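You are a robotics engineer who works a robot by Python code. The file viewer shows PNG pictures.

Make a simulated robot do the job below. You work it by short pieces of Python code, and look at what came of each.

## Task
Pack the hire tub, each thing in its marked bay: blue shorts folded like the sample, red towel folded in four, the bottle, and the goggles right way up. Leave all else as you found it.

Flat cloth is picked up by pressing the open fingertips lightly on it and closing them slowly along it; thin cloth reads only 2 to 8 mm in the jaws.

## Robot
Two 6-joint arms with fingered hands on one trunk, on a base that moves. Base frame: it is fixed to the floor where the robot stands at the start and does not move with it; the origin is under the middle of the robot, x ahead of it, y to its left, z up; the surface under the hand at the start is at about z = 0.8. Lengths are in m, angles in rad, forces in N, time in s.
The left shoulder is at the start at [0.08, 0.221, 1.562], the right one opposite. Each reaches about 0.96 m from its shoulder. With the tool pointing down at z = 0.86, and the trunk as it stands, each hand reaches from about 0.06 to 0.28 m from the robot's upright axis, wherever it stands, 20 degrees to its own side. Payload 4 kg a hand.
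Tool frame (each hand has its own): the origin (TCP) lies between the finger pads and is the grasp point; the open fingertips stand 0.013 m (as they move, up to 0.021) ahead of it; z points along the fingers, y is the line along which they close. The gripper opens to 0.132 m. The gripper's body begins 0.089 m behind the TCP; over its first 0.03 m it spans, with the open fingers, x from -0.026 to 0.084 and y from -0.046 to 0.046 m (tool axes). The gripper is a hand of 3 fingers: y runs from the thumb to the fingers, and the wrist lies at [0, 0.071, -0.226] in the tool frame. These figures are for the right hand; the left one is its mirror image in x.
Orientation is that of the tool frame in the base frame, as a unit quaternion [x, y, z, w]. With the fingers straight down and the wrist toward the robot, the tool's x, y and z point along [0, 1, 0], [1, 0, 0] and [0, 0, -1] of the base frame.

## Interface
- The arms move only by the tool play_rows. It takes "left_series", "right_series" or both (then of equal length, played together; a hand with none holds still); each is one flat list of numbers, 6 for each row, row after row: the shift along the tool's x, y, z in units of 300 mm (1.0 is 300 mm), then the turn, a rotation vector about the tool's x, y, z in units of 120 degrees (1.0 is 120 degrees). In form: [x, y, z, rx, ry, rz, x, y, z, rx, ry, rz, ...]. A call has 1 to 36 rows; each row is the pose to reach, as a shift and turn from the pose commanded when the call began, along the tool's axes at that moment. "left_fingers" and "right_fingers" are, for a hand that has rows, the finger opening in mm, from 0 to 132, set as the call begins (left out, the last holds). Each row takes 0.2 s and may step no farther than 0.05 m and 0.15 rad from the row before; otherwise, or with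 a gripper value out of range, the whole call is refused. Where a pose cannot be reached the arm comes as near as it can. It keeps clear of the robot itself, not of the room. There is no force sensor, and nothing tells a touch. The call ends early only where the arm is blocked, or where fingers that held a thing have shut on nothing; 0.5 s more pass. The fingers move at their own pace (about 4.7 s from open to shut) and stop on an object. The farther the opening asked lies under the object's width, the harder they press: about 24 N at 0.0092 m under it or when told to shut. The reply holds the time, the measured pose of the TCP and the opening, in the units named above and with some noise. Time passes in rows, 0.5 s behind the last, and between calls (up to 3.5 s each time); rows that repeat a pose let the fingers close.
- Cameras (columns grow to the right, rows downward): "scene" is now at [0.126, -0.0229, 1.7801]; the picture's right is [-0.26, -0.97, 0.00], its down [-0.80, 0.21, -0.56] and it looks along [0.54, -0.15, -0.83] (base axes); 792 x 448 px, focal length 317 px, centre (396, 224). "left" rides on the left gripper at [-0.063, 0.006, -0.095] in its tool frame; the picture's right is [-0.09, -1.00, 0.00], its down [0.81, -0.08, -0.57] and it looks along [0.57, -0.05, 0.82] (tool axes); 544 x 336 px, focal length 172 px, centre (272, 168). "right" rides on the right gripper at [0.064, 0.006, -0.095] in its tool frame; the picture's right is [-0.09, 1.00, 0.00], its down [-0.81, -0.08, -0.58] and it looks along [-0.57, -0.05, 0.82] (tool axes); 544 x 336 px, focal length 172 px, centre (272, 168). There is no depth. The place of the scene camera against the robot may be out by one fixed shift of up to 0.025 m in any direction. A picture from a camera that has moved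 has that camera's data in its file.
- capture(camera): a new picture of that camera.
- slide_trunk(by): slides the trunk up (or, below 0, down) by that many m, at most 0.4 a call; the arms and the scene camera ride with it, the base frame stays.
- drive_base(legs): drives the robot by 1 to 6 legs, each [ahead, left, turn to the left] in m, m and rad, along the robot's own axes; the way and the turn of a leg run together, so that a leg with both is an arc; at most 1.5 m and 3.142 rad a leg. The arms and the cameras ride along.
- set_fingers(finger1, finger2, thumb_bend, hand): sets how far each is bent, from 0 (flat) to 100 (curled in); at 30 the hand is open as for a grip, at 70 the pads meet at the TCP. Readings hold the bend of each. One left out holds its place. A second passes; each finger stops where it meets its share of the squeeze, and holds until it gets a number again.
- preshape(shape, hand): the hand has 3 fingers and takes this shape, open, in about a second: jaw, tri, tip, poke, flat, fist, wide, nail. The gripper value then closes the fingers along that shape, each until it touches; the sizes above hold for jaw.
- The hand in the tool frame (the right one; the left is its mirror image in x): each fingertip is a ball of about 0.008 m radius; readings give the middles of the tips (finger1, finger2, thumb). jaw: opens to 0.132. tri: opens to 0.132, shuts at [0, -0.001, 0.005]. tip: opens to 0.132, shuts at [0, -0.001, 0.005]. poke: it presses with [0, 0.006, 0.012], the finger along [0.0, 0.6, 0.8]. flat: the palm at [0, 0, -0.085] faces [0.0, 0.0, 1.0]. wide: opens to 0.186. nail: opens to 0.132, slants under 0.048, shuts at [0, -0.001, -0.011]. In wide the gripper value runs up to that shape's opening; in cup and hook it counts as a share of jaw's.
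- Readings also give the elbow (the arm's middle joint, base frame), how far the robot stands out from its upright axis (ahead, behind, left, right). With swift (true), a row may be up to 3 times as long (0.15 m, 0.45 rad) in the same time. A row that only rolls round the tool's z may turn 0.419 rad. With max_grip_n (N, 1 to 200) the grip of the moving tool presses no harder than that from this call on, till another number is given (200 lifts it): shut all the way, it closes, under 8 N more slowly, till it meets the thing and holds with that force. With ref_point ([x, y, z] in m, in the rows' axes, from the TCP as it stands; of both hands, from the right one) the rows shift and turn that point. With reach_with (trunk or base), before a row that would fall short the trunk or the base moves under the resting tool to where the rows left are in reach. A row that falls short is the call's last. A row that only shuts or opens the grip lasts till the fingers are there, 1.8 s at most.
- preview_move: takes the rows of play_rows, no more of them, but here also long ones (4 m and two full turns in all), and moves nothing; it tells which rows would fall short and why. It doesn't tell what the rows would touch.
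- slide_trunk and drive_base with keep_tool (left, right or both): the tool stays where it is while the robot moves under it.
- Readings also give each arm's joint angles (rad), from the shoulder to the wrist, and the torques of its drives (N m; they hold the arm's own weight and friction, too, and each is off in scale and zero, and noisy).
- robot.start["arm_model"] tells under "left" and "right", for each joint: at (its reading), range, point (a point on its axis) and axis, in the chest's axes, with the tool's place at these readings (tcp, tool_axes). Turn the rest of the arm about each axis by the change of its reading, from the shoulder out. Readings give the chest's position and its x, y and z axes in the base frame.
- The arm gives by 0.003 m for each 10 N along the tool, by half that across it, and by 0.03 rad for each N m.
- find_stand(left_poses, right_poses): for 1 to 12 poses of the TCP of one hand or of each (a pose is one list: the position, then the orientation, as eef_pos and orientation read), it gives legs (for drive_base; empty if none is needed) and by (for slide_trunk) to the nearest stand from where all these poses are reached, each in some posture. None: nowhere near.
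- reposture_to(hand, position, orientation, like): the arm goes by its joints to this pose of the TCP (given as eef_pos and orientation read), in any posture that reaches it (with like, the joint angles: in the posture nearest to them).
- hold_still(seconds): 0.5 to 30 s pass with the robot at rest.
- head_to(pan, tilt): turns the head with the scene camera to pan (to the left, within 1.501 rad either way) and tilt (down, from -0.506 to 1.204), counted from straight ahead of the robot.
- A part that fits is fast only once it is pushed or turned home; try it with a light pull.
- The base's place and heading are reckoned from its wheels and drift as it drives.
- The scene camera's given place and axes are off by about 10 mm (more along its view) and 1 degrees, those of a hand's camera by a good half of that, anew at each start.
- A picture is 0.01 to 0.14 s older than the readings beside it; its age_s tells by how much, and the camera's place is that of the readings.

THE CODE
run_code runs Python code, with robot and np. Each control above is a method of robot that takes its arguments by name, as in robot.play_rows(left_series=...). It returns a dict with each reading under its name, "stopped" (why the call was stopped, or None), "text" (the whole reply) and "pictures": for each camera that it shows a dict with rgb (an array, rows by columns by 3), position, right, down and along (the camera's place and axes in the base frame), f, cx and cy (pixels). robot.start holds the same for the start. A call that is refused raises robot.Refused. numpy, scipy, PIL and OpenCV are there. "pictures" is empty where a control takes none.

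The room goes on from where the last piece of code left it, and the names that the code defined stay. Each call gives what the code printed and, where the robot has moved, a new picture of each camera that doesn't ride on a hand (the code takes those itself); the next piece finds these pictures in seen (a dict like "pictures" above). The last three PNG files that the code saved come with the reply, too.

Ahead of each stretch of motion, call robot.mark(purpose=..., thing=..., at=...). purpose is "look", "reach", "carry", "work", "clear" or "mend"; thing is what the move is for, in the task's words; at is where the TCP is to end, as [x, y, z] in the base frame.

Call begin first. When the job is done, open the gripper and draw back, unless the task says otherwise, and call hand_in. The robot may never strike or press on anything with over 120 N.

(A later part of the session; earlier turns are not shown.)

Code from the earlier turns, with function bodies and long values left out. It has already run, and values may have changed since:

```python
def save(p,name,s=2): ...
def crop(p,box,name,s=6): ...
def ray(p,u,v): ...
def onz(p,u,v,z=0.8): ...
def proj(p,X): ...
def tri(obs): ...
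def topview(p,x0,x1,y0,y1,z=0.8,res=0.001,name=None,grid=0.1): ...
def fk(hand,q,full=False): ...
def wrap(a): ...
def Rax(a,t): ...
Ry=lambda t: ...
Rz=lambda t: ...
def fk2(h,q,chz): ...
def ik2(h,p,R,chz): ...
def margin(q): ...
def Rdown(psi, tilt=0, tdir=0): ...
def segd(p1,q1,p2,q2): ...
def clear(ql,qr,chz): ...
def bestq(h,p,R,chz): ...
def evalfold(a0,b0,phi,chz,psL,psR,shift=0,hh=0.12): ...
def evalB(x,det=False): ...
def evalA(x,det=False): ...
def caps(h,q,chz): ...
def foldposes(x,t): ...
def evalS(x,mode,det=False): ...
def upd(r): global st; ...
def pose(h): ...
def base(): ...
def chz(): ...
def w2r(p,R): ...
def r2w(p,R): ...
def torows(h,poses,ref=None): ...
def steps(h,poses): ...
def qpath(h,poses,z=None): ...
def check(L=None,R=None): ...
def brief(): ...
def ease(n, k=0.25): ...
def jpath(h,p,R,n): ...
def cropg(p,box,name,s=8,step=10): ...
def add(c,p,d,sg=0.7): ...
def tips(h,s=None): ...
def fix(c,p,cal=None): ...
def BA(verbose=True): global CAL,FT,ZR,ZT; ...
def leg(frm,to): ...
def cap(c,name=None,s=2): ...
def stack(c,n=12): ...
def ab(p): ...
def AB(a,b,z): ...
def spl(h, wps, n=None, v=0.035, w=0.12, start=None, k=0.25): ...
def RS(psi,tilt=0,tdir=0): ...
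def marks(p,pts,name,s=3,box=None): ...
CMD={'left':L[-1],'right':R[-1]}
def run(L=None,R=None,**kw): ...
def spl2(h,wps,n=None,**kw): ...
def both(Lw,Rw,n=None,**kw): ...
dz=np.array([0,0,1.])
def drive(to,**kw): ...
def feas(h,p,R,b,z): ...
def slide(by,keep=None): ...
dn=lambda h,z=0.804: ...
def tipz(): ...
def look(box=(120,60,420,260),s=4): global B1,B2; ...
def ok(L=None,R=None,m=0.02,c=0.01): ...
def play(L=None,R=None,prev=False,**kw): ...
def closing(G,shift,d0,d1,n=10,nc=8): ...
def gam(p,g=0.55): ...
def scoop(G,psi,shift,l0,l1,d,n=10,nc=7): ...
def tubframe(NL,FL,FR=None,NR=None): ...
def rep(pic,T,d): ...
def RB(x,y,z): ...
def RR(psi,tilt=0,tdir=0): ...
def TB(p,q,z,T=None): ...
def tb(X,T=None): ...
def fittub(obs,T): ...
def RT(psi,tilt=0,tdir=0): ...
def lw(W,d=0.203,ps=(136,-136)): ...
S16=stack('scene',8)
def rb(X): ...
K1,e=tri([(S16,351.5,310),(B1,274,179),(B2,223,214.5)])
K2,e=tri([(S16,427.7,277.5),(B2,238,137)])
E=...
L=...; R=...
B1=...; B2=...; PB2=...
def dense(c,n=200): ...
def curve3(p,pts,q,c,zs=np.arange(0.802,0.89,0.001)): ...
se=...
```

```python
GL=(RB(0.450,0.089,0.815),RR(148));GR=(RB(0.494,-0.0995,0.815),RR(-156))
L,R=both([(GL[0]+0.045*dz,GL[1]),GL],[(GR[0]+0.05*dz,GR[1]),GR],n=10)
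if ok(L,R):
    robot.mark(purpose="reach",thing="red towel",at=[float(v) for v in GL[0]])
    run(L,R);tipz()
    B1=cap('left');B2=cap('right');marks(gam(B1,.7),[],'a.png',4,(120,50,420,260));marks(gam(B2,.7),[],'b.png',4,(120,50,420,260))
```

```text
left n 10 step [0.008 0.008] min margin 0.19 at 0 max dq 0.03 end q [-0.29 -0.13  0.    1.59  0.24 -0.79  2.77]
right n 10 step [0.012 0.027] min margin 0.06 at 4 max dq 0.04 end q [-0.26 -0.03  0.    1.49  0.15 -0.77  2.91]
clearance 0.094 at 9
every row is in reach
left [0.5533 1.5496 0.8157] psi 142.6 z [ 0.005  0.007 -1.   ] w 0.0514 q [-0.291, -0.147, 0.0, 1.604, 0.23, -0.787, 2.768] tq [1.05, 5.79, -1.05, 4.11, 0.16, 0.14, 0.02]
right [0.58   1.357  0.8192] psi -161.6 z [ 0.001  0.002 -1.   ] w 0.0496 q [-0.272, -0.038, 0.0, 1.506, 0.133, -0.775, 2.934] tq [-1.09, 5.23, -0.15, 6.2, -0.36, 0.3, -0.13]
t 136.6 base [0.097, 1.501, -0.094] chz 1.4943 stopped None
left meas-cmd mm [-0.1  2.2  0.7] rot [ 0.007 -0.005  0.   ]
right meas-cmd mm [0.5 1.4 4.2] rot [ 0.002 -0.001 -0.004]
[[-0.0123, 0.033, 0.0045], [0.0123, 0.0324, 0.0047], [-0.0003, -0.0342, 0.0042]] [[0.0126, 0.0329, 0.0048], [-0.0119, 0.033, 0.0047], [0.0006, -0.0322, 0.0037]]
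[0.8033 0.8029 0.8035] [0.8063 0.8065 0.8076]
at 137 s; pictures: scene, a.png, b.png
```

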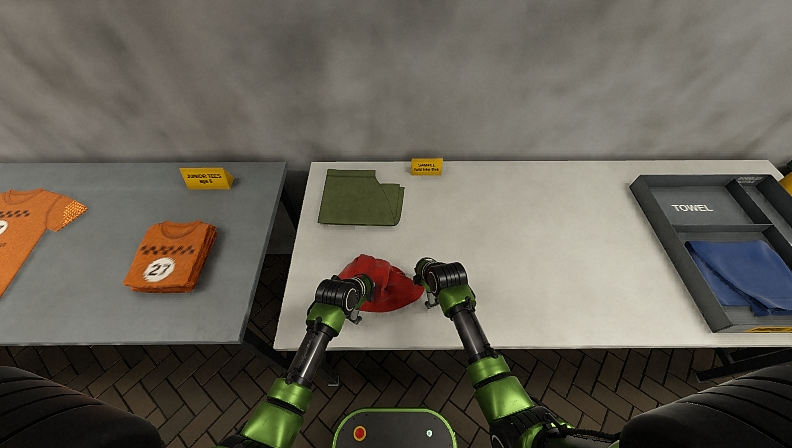

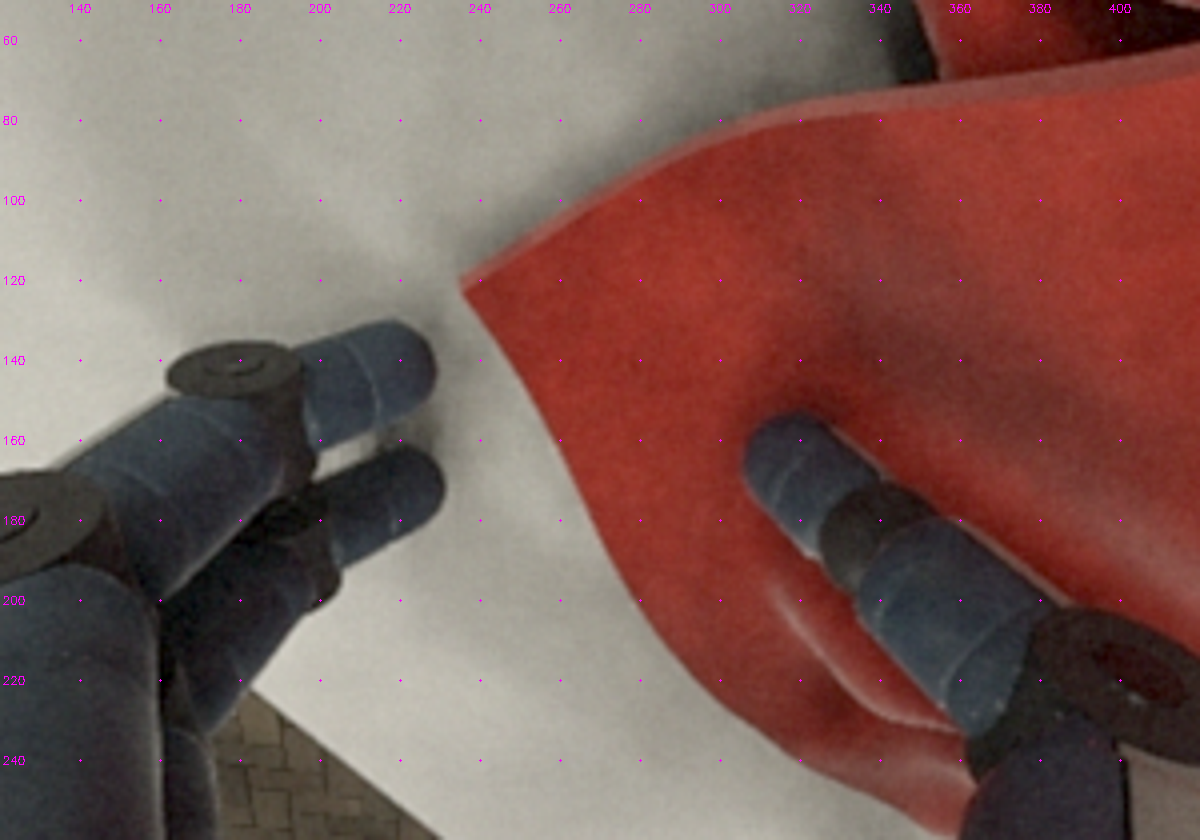

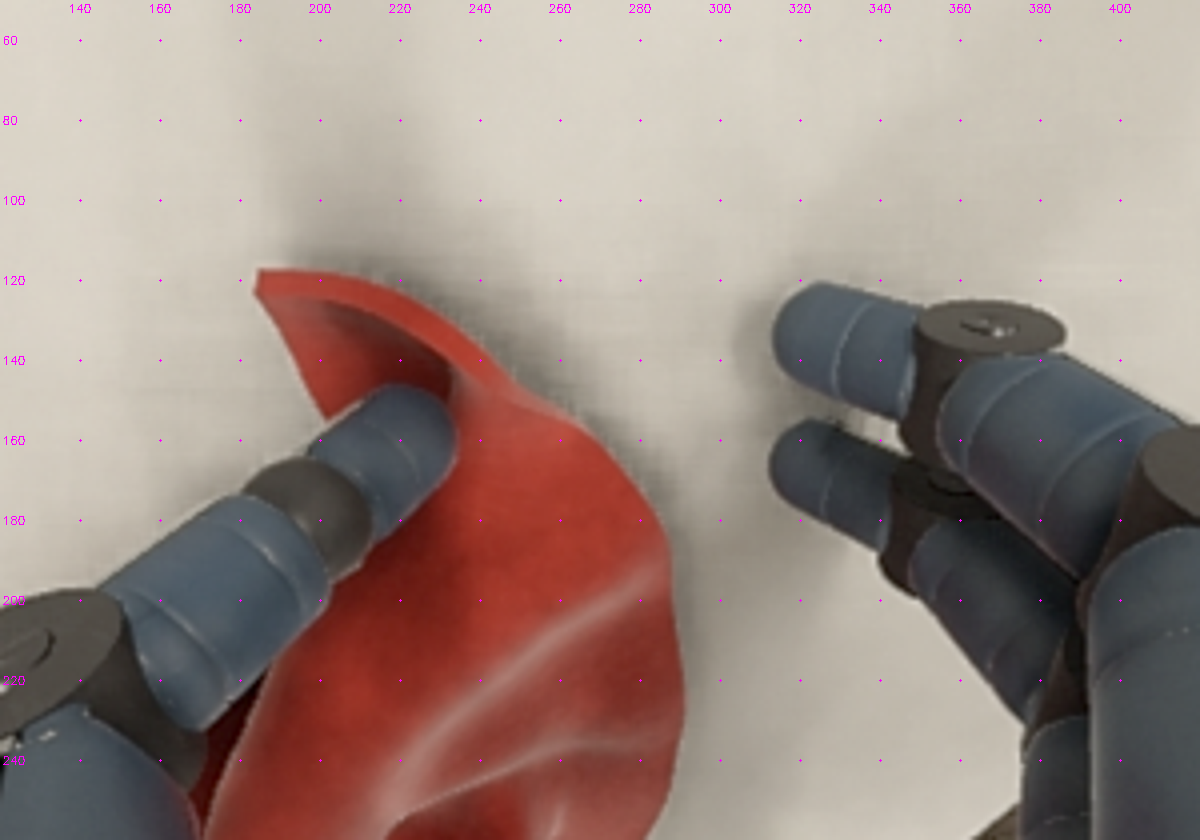

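```python
L=closing(GL,-0.012,0.0015,0.002)
R=[(p,RR(-155,4,25)) for p,_ in closing(GR,-0.021,0.0,0.001)]
if ok(L,R):
    run(L,R,lf=0,rf=0);tipz()
    B1=cap('left');B2=cap('right');marks(gam(B1,.7),[],'a.png',4,(120,50,420,260));marks(gam(B2,.7),[],'b.png',4,(120,50,420,260))
```

```text
left n 10 step [0.005 0.009] min margin 0.22 at 7 max dq 0.03 end q [-0.3  -0.1   0.    1.55  0.23 -0.78  2.78]
right n 10 step [0.005 0.071] min margin 0.14 at 7 max dq 0.09 end q [-0.26 -0.01  0.    1.45  0.2  -0.68  2.86]
clearance 0.083 at 7
every row is in reach
left [0.5632 1.5428 0.8156] psi 142.7 z [ 0.009  0.004 -1.   ] w 0.0034 q [-0.298, -0.117, 0.0, 1.576, 0.223, -0.784, 2.779] tq [0.45, 4.99, -0.96, 2.84, 0.02, -0.04, 0.01]
right [0.6002 1.3637 0.8186] psi -160.5 z [ 0.067  0.026 -0.997] w 0.0 q [-0.269, -0.019, 0.0, 1.466, 0.187, -0.691, 2.878] tq [-1.69, 4.61, -0.54, 6.25, -0.41, 0.03, -0.02]
t 139.3 base [0.097, 1.5011, -0.094] chz 1.4942 stopped None
left meas-cmd mm [0.3 2.7 2.6] rot [ 0.004 -0.009  0.002]
right meas-cmd mm [0.8 1.4 4.6] rot [ 0.003 -0.001 -0.002]
[[-0.0126, 0.005, 0.0063], [0.0119, 0.0051, 0.0062], [0.0004, -0.0171, 0.0041]] [[0.0121, 0.0049, 0.0063], [-0.0122, 0.0054, 0.0058], [-0.0003, -0.0118, 0.0037]]
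[0.8014 0.8013 0.8036] [0.8039 0.8045 0.8078]
at 139 s; pictures: scene, a.png, b.png
```

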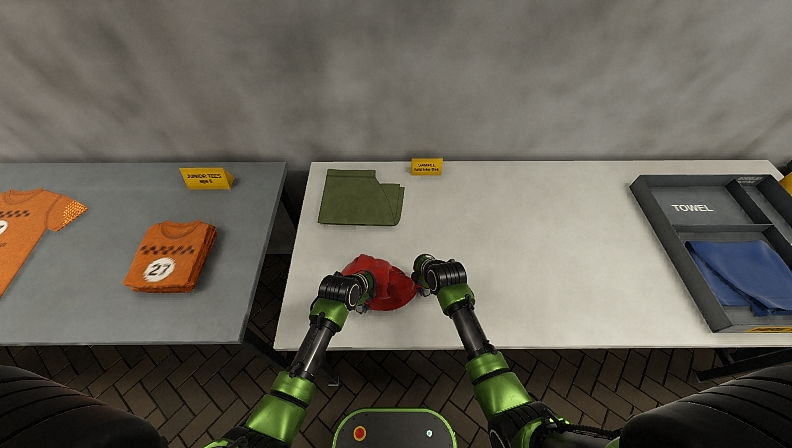

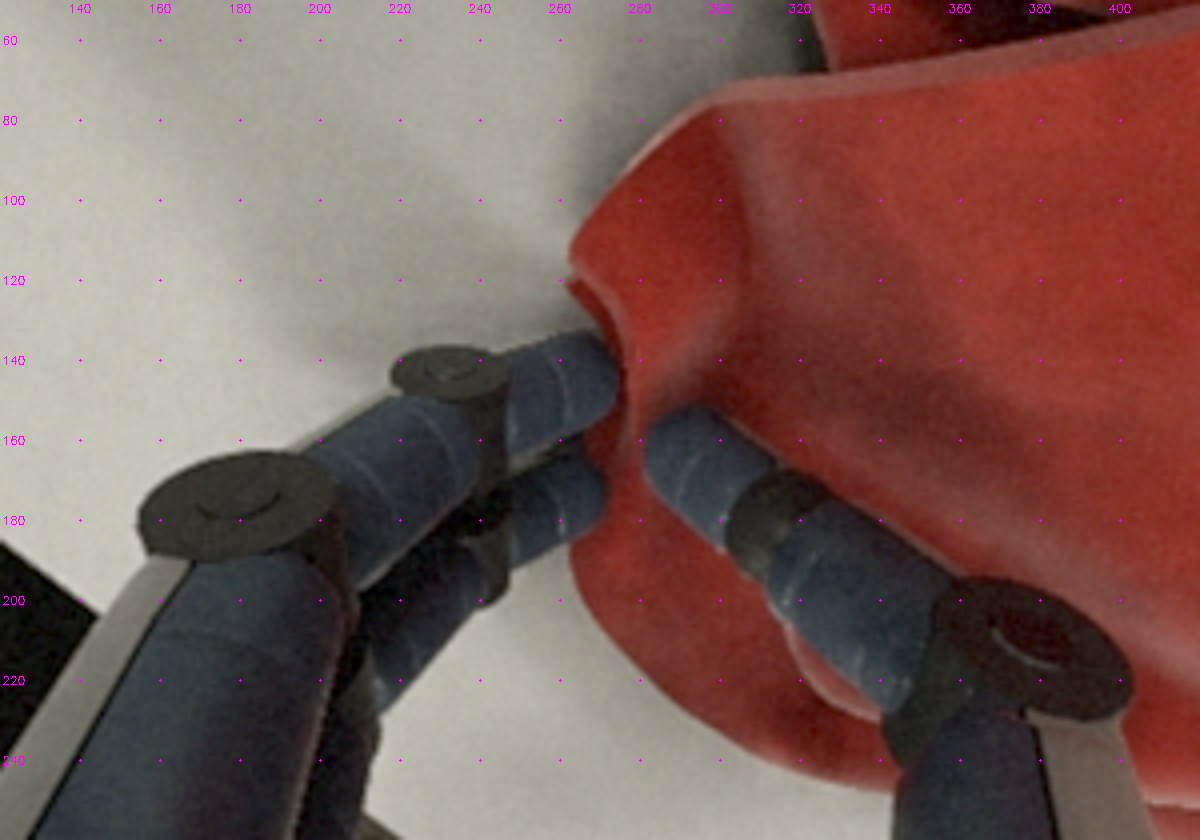

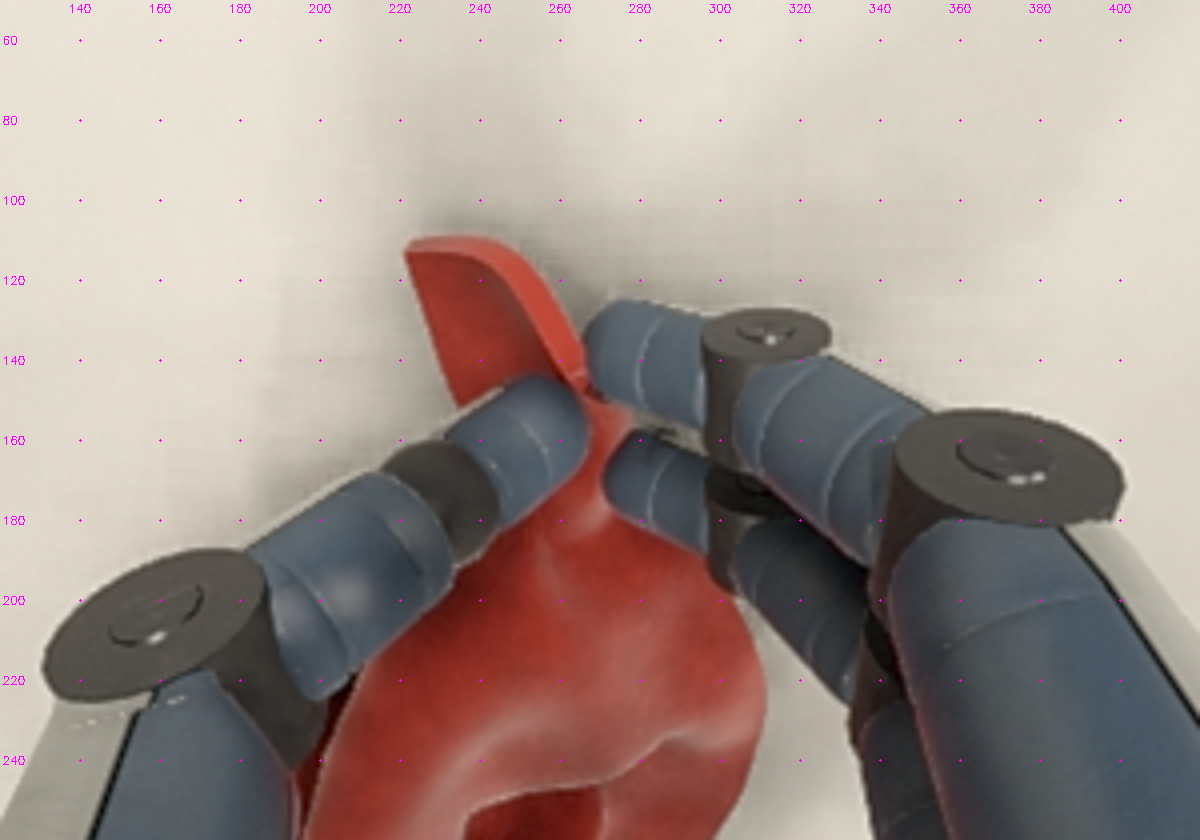

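```python
pl,pr=rb(CMD['left'][0]),rb(CMD['right'][0]);print(pl,pr)
L,R=both([(RB(pl[0]+0.002,pl[1]+0.001,0.835),RR(148)),(RB(0.49,0.098,0.92),RR(147,4,0)),(RB(0.52,0.108,1.0),RR(145,10,0))],
         [(RB(pr[0],pr[1]-0.001,0.838),RR(-153,3,25)),(RB(0.517,-0.102,0.92),RR(-148,5,0)),(RB(0.52,-0.108,1.0),RR(-145,10,0))],n=13)
if ok(L,R):
    robot.mark(purpose="work",thing="red towel",at=[float(v) for v in L[-1][0]])
    run(L,R);tipz()
    B1=cap('left');B2=cap('right');S18=cap('scene');marks(gam(B1,.7),[],'a.png');marks(gam(B2,.7),[],'b.png');marks(gam(S18,.7),[],'c.png',5,(270,170,530,370))
```

```text
[0.4602 0.0825 0.813 ] [ 0.5132 -0.0911  0.814 ]
left n 13 step [0.018 0.023] min margin 0.21 at 1 max dq 0.05 end q [-0.21 -0.05  0.    2.01  0.25 -1.15  2.7 ]
right n 13 step [0.017 0.021] min margin 0.15 at 0 max dq 0.06 end q [-0.21 -0.05  0.    2.01  0.25 -1.15  2.7 ]
clearance 0.083 at 0
every row is in reach
left [0.6247 1.5601 1.0004] psi 139.1 z [ 0.173 -0.008 -0.985] w 0.0016 q [-0.206, -0.059, 0.0, 2.025, 0.244, -1.155, 2.697] tq [2.21, 8.56, -0.79, 5.77, -0.97, 0.28, -0.34]
right [0.6046 1.3473 1.0014] psi -150.5 z [ 0.163 -0.015 -0.987] w 0.0 q [-0.223, -0.047, 0.0, 2.016, 0.237, -1.162, 2.723] tq [0.5, 8.11, -0.09, 9.48, -1.28, 0.69, -0.48]
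t 143.0 base [0.097, 1.501, -0.094] chz 1.4942 stopped None
left meas-cmd mm [-0.1  0.3  0.4] rot [ 0.009  0.    -0.002]
right meas-cmd mm [0.  2.5 1.4] rot [ 0.003  0.01  -0.009]
[[-0.0119, 0.0031, 0.0058], [0.0123, -0.0042, 0.0017], [-0.0001, -0.0096, 0.0017]] [[0.0112, 0.0035, 0.0055], [-0.0115, 0.0039, 0.0042], [-0.0003, -0.0078, 0.0023]]
[0.9875 0.99   0.992 ] [0.9885 0.9877 0.9922]
at 143 s; pictures: scene, a.png, b.png, c.png
```

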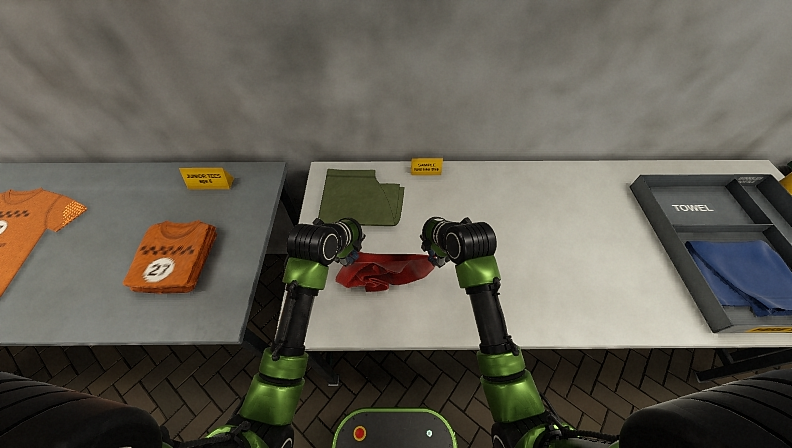

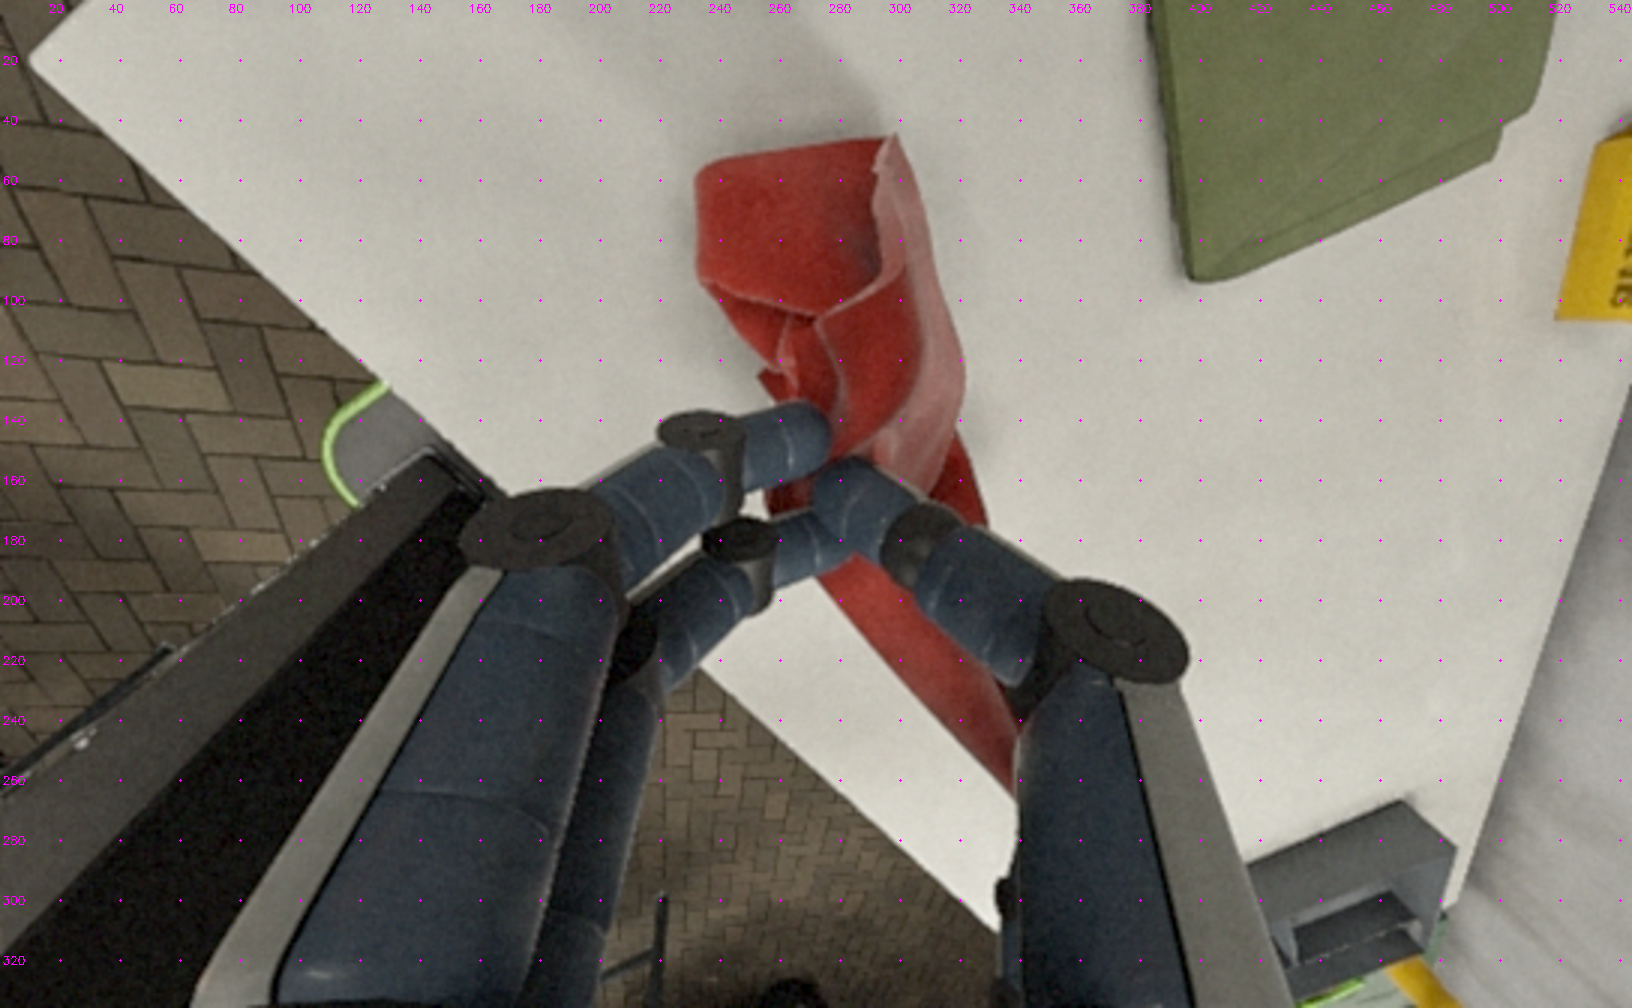

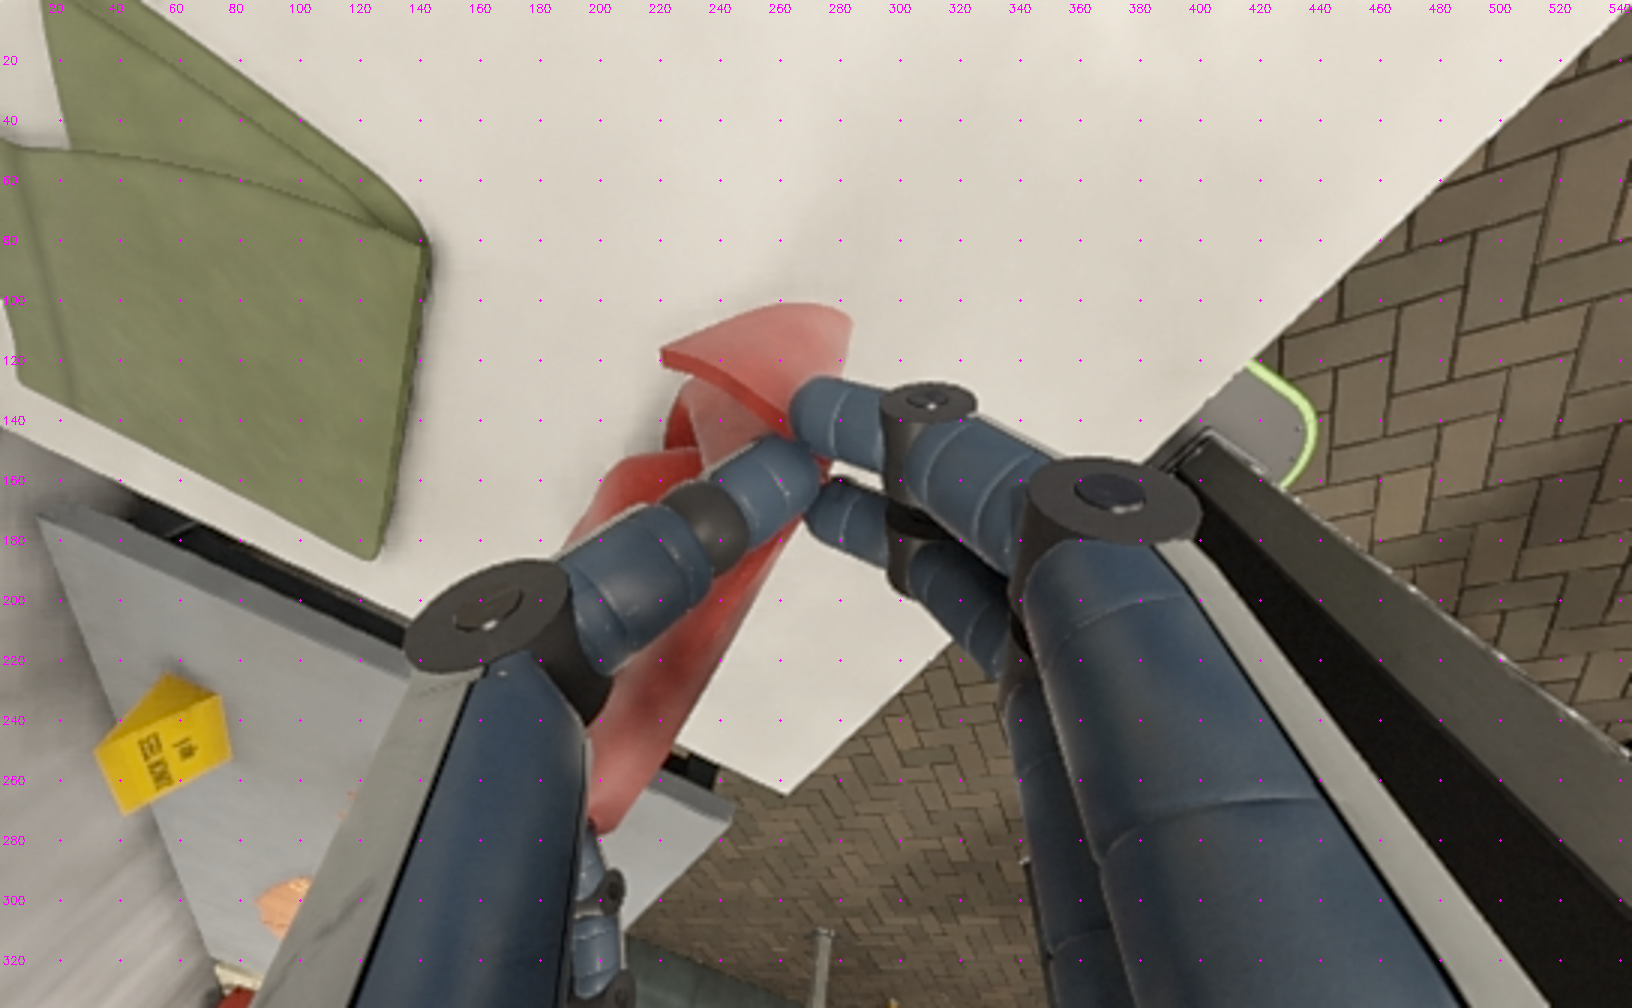

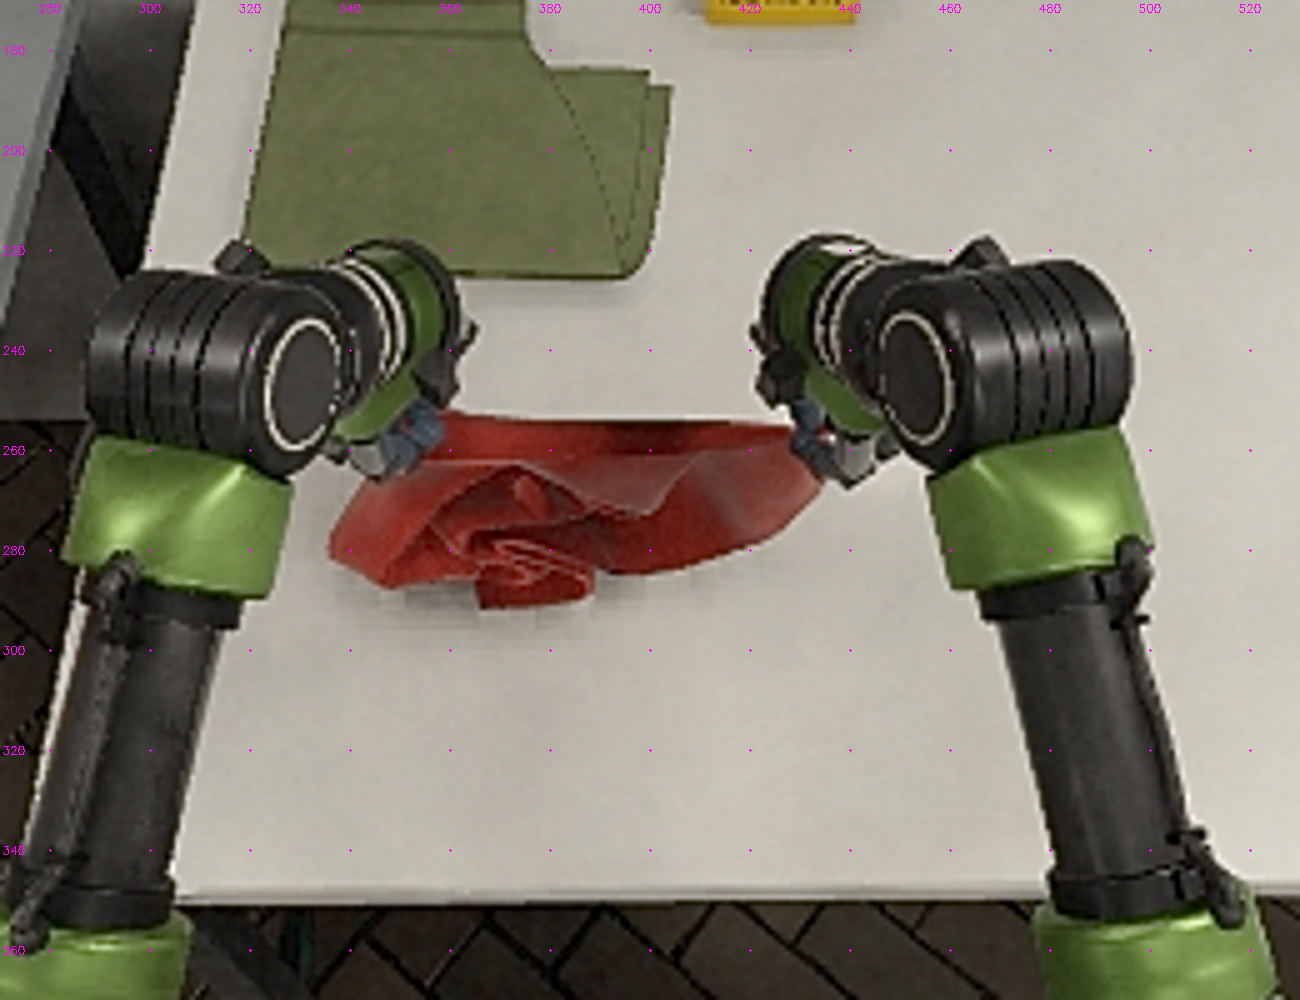

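```python
for x in [0.5,0.58]:
  for z in [1.2,1.3,1.38]:
    print(x,z,[(t,round(bestq('left',np.array([x,0.105,z]),Rdown(143,t,0),chz())[1],2)) for t in [10,20,30,40,50]])
W=[(0.535,1.12,15),(0.56,1.25,26),(0.58,1.36,36)]
L,R=both([(RB(x,0.105,z),RR(143,t,0)) for x,z,t in W],[(RB(x,-0.105,z),RR(-143,t,0)) for x,z,t in W],n=20)
L=[(p-RB(0,0,0)*0+base()[1]@np.array([0,-(rb(p)[1]-0.105),0]),Rr) for p,Rr in L];R=[(p+base()[1]@np.array([0,-(rb(p)[1]+0.105),0]),Rr) for p,Rr in R]
if ok(L,R,m=0.04):
    robot.mark(purpose="work",thing="red towel",at=[float(v) for v in L[-1][0]])
    run(L,R);tipz()
    B1=cap('left');B2=cap('right');S18=cap('scene');marks(gam(B1,.7),[],'a.png');marks(gam(B2,.7),[],'b.png');marks(gam(S18,.7),[],'c.png',4,(240,60,560,370))
```

```text
0.5 1.2 [(10, np.float64(0.17)), (20, np.float64(0.11)), (30, np.float64(0.06)), (40, np.float64(0.03)), (50, np.float64(0.05))]
0.5 1.3 [(10, np.float64(-0.08)), (20, np.float64(0.06)), (30, np.float64(-0.03)), (40, np.float64(-0.09)), (50, np.float64(-0.11))]
0.5 1.38 [(10, np.float64(-0.27)), (20, np.float64(-0.16)), (30, np.float64(-0.02)), (40, np.float64(-0.1)), (50, np.float64(-0.17))]
0.58 1.2 [(10, np.float64(0.22)), (20, np.float64(0.28)), (30, np.float64(0.28)), (40, np.float64(0.24)), (50, np.float64(0.24))]
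0.58 1.3 [(10, np.float64(0.07)), (20, np.float64(0.21)), (30, np.float64(0.21)), (40, np.float64(0.14)), (50, np.float64(0.11))]
0.58 1.38 [(10, np.float64(-0.09)), (20, np.float64(0.03)), (30, np.float64(0.17)), (40, np.float64(0.13)), (50, np.float64(0.06))]
left n 20 step [0.021 0.033] min margin 0.16 at 19 max dq 0.05 end q [-0.22  0.51  0.    2.41  0.19 -1.67  2.71]
right n 20 step [0.021 0.033] min margin 0.16 at 19 max dq 0.05 end q [-0.22  0.51  0.    2.41  0.19 -1.67  2.71]
clearance 0.110 at 3
every row is in reach
left [0.6841 1.5491 1.3598] psi 131.6 z [ 0.58  -0.051 -0.813] w 0.0016 q [-0.229, 0.508, 0.0, 2.424, 0.18, -1.693, 2.716] tq [1.37, 13.92, -0.9, 2.15, -0.2, 0.97, -0.17]
right [0.6671 1.3433 1.3608] psi -142.8 z [ 0.581 -0.058 -0.812] w 0.0 q [-0.239, 0.513, 0.0, 2.412, 0.173, -1.682, 2.723] tq [-1.18, 14.63, -0.57, 5.06, -0.59, 1.28, -0.22]
t 147.6 base [0.097, 1.501, -0.094] chz 1.4941 stopped None
left meas-cmd mm [-0.2 -2.  -0.2] rot [ 0.006  0.007 -0.002]
right meas-cmd mm [2.5 1.3 0.8] rot [-0.     0.005 -0.004]
[[-0.0119, 0.0031, 0.0058], [0.0117, -0.0049, 0.0022], [0.0, -0.0098, 0.0007]] [[0.0112, 0.0035, 0.0055], [-0.0115, 0.0039, 0.0042], [-0.0003, -0.0078, 0.0023]]
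[1.3499 1.3481 1.3558] [1.3506 1.3435 1.3545]
at 148 s; pictures: scene, a.png, b.png, c.png
```

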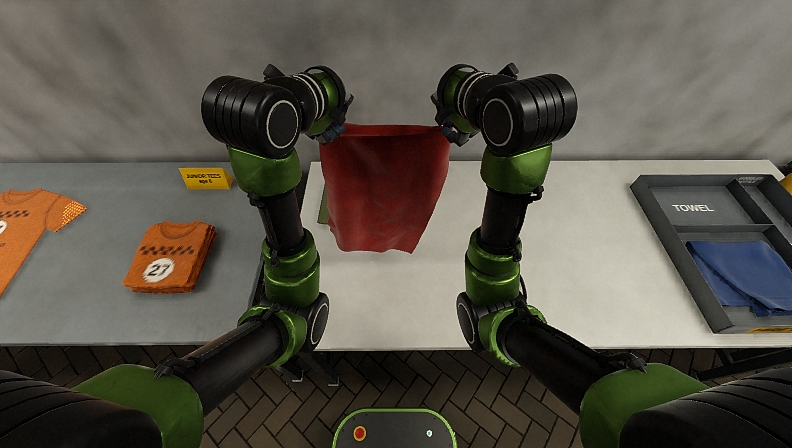

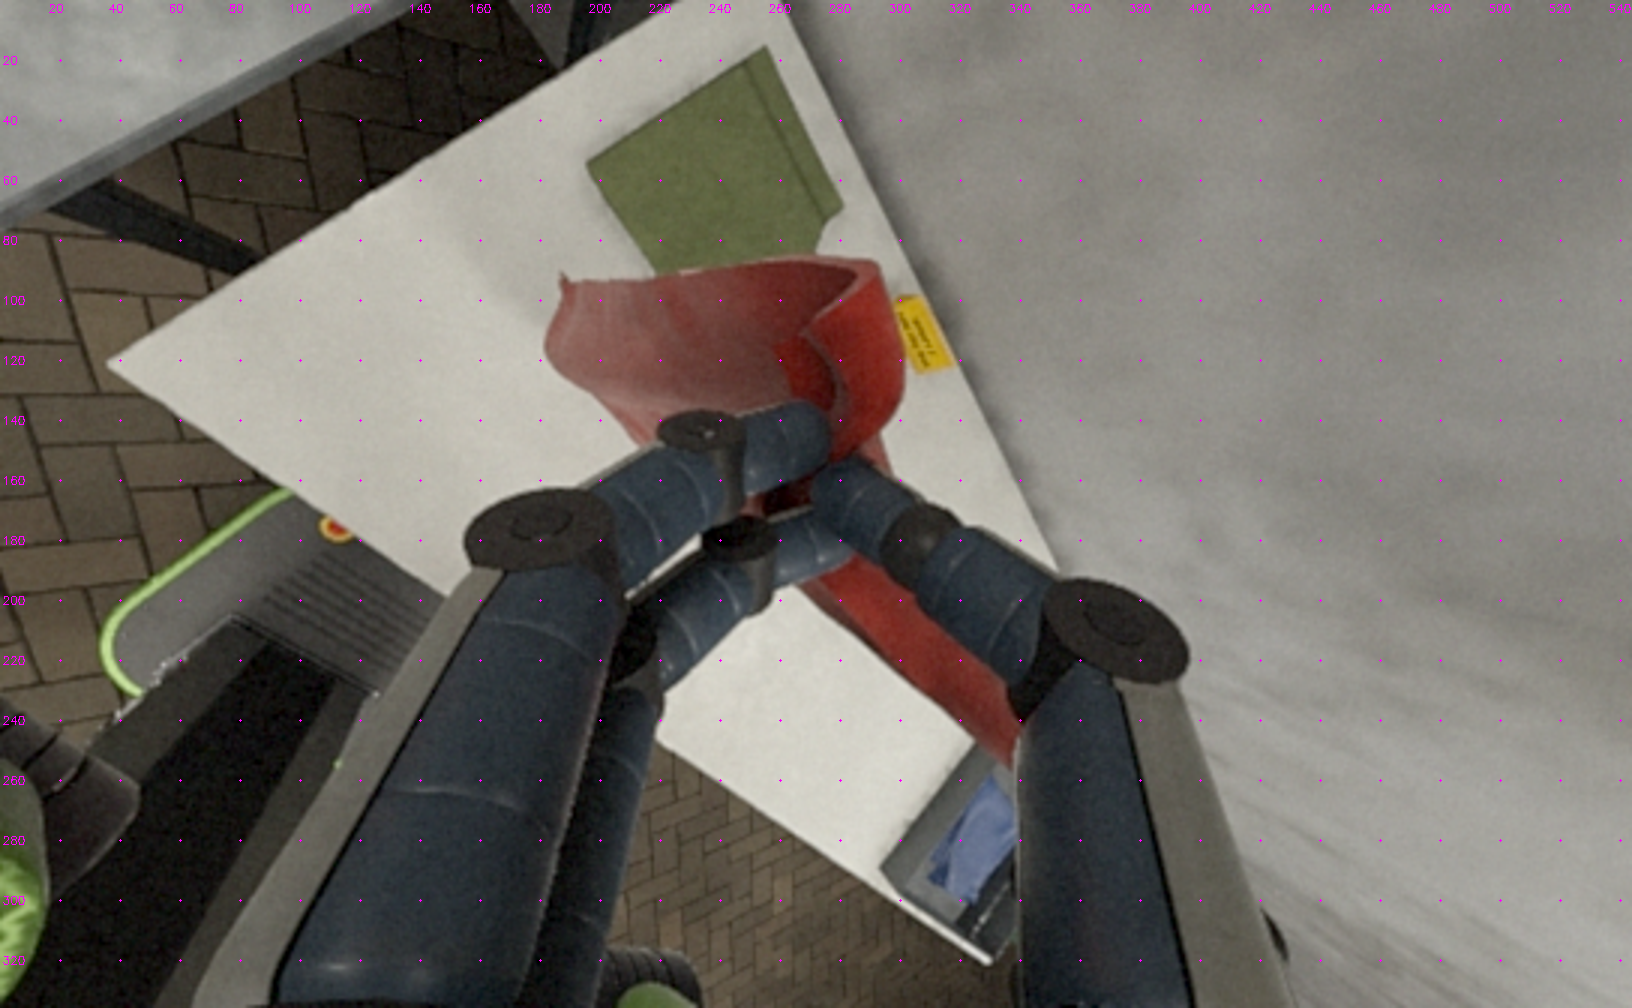

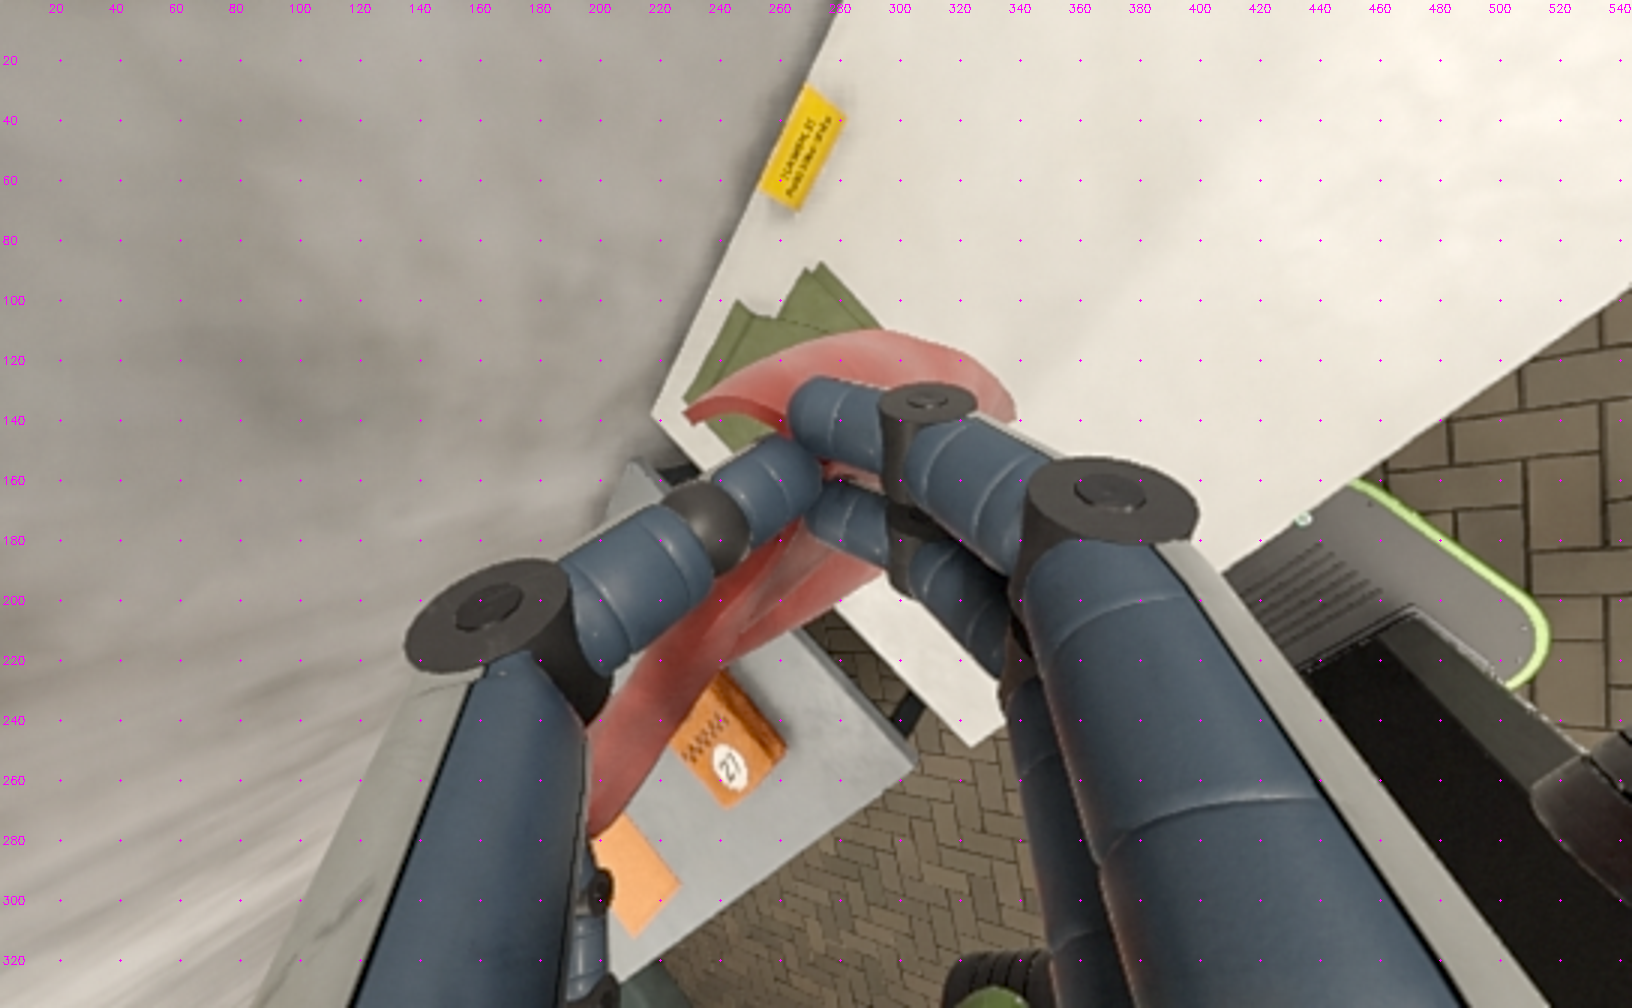

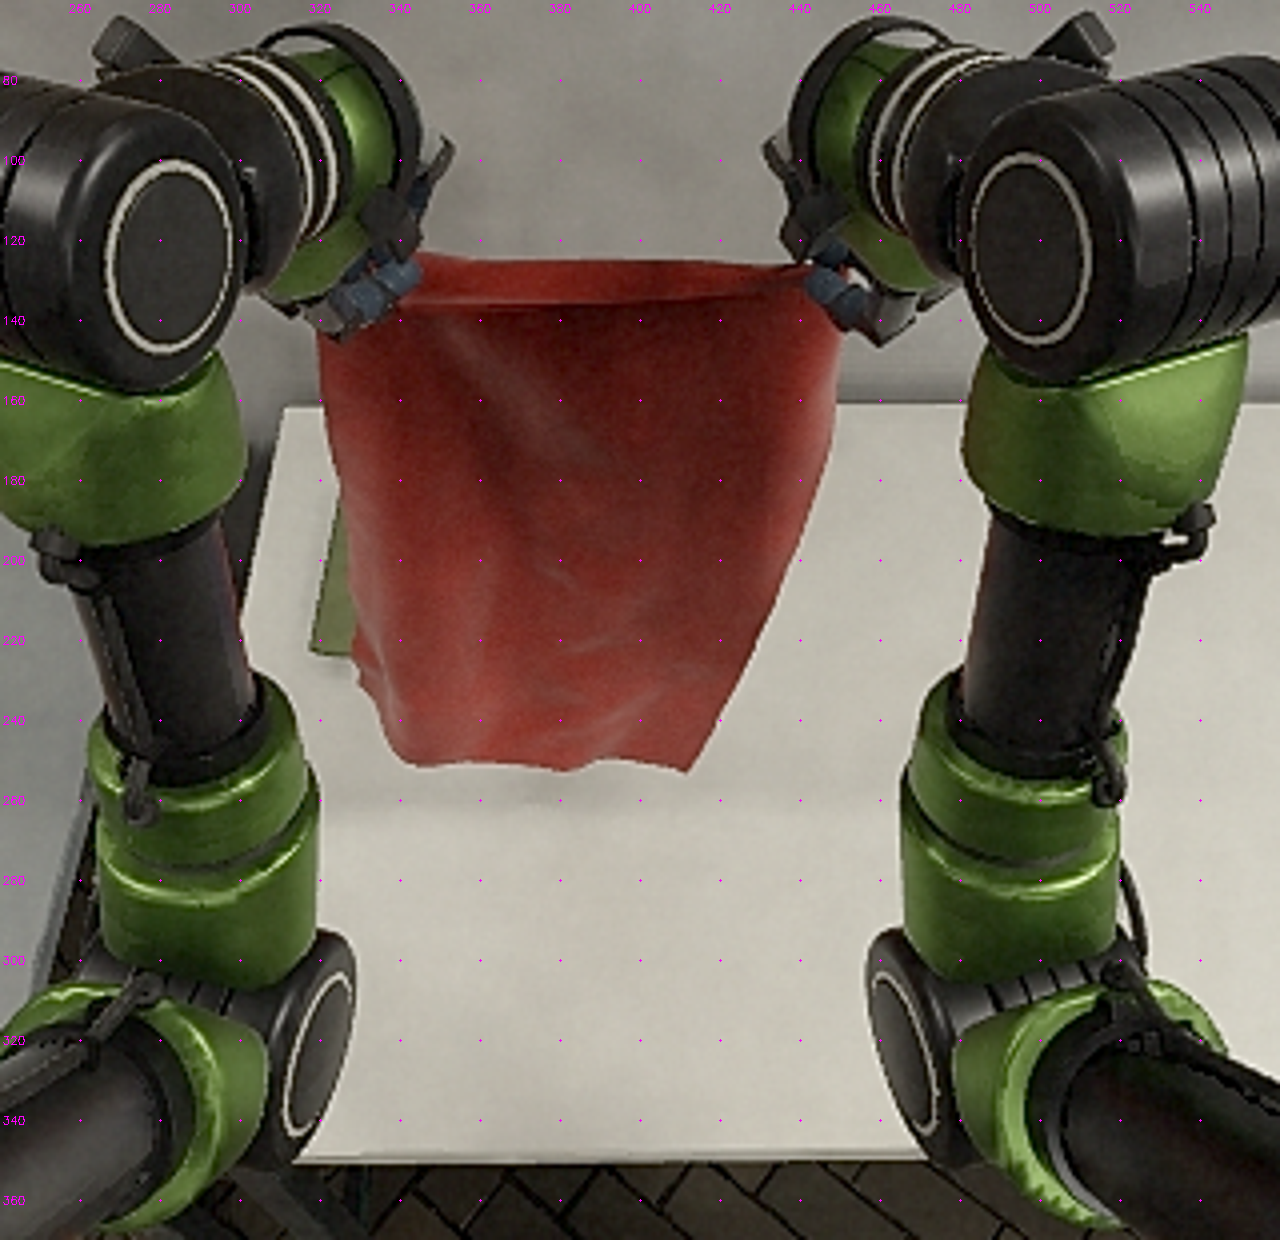

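```python
brief()
```

```text
left [0.6841 1.5491 1.3598] psi 131.6 z [ 0.58  -0.051 -0.813] w 0.0016 q [-0.229, 0.508, 0.0, 2.424, 0.18, -1.693, 2.716] tq [1.37, 13.92, -0.9, 2.15, -0.2, 0.97, -0.17]
right [0.6671 1.3433 1.3608] psi -142.8 z [ 0.581 -0.058 -0.812] w 0.0 q [-0.239, 0.513, 0.0, 2.412, 0.173, -1.682, 2.723] tq [-1.18, 14.63, -0.57, 5.06, -0.59, 1.28, -0.22]
t 147.6 base [0.097, 1.501, -0.094] chz 1.4941 stopped None
at 148 s; pictures: none, as the robot has not moved
```

```python
S=stack('scene',6);B1=stack('left',4);B2=stack('right',4)
marks(S,[pose('left')[0],pose('right')[0]],'s.png',2)
marks(B1,[],'a.png',2);marks(B2,[],'b.png',2)
```

```text
at 150 s; pictures: s.png, a.png, b.png
```

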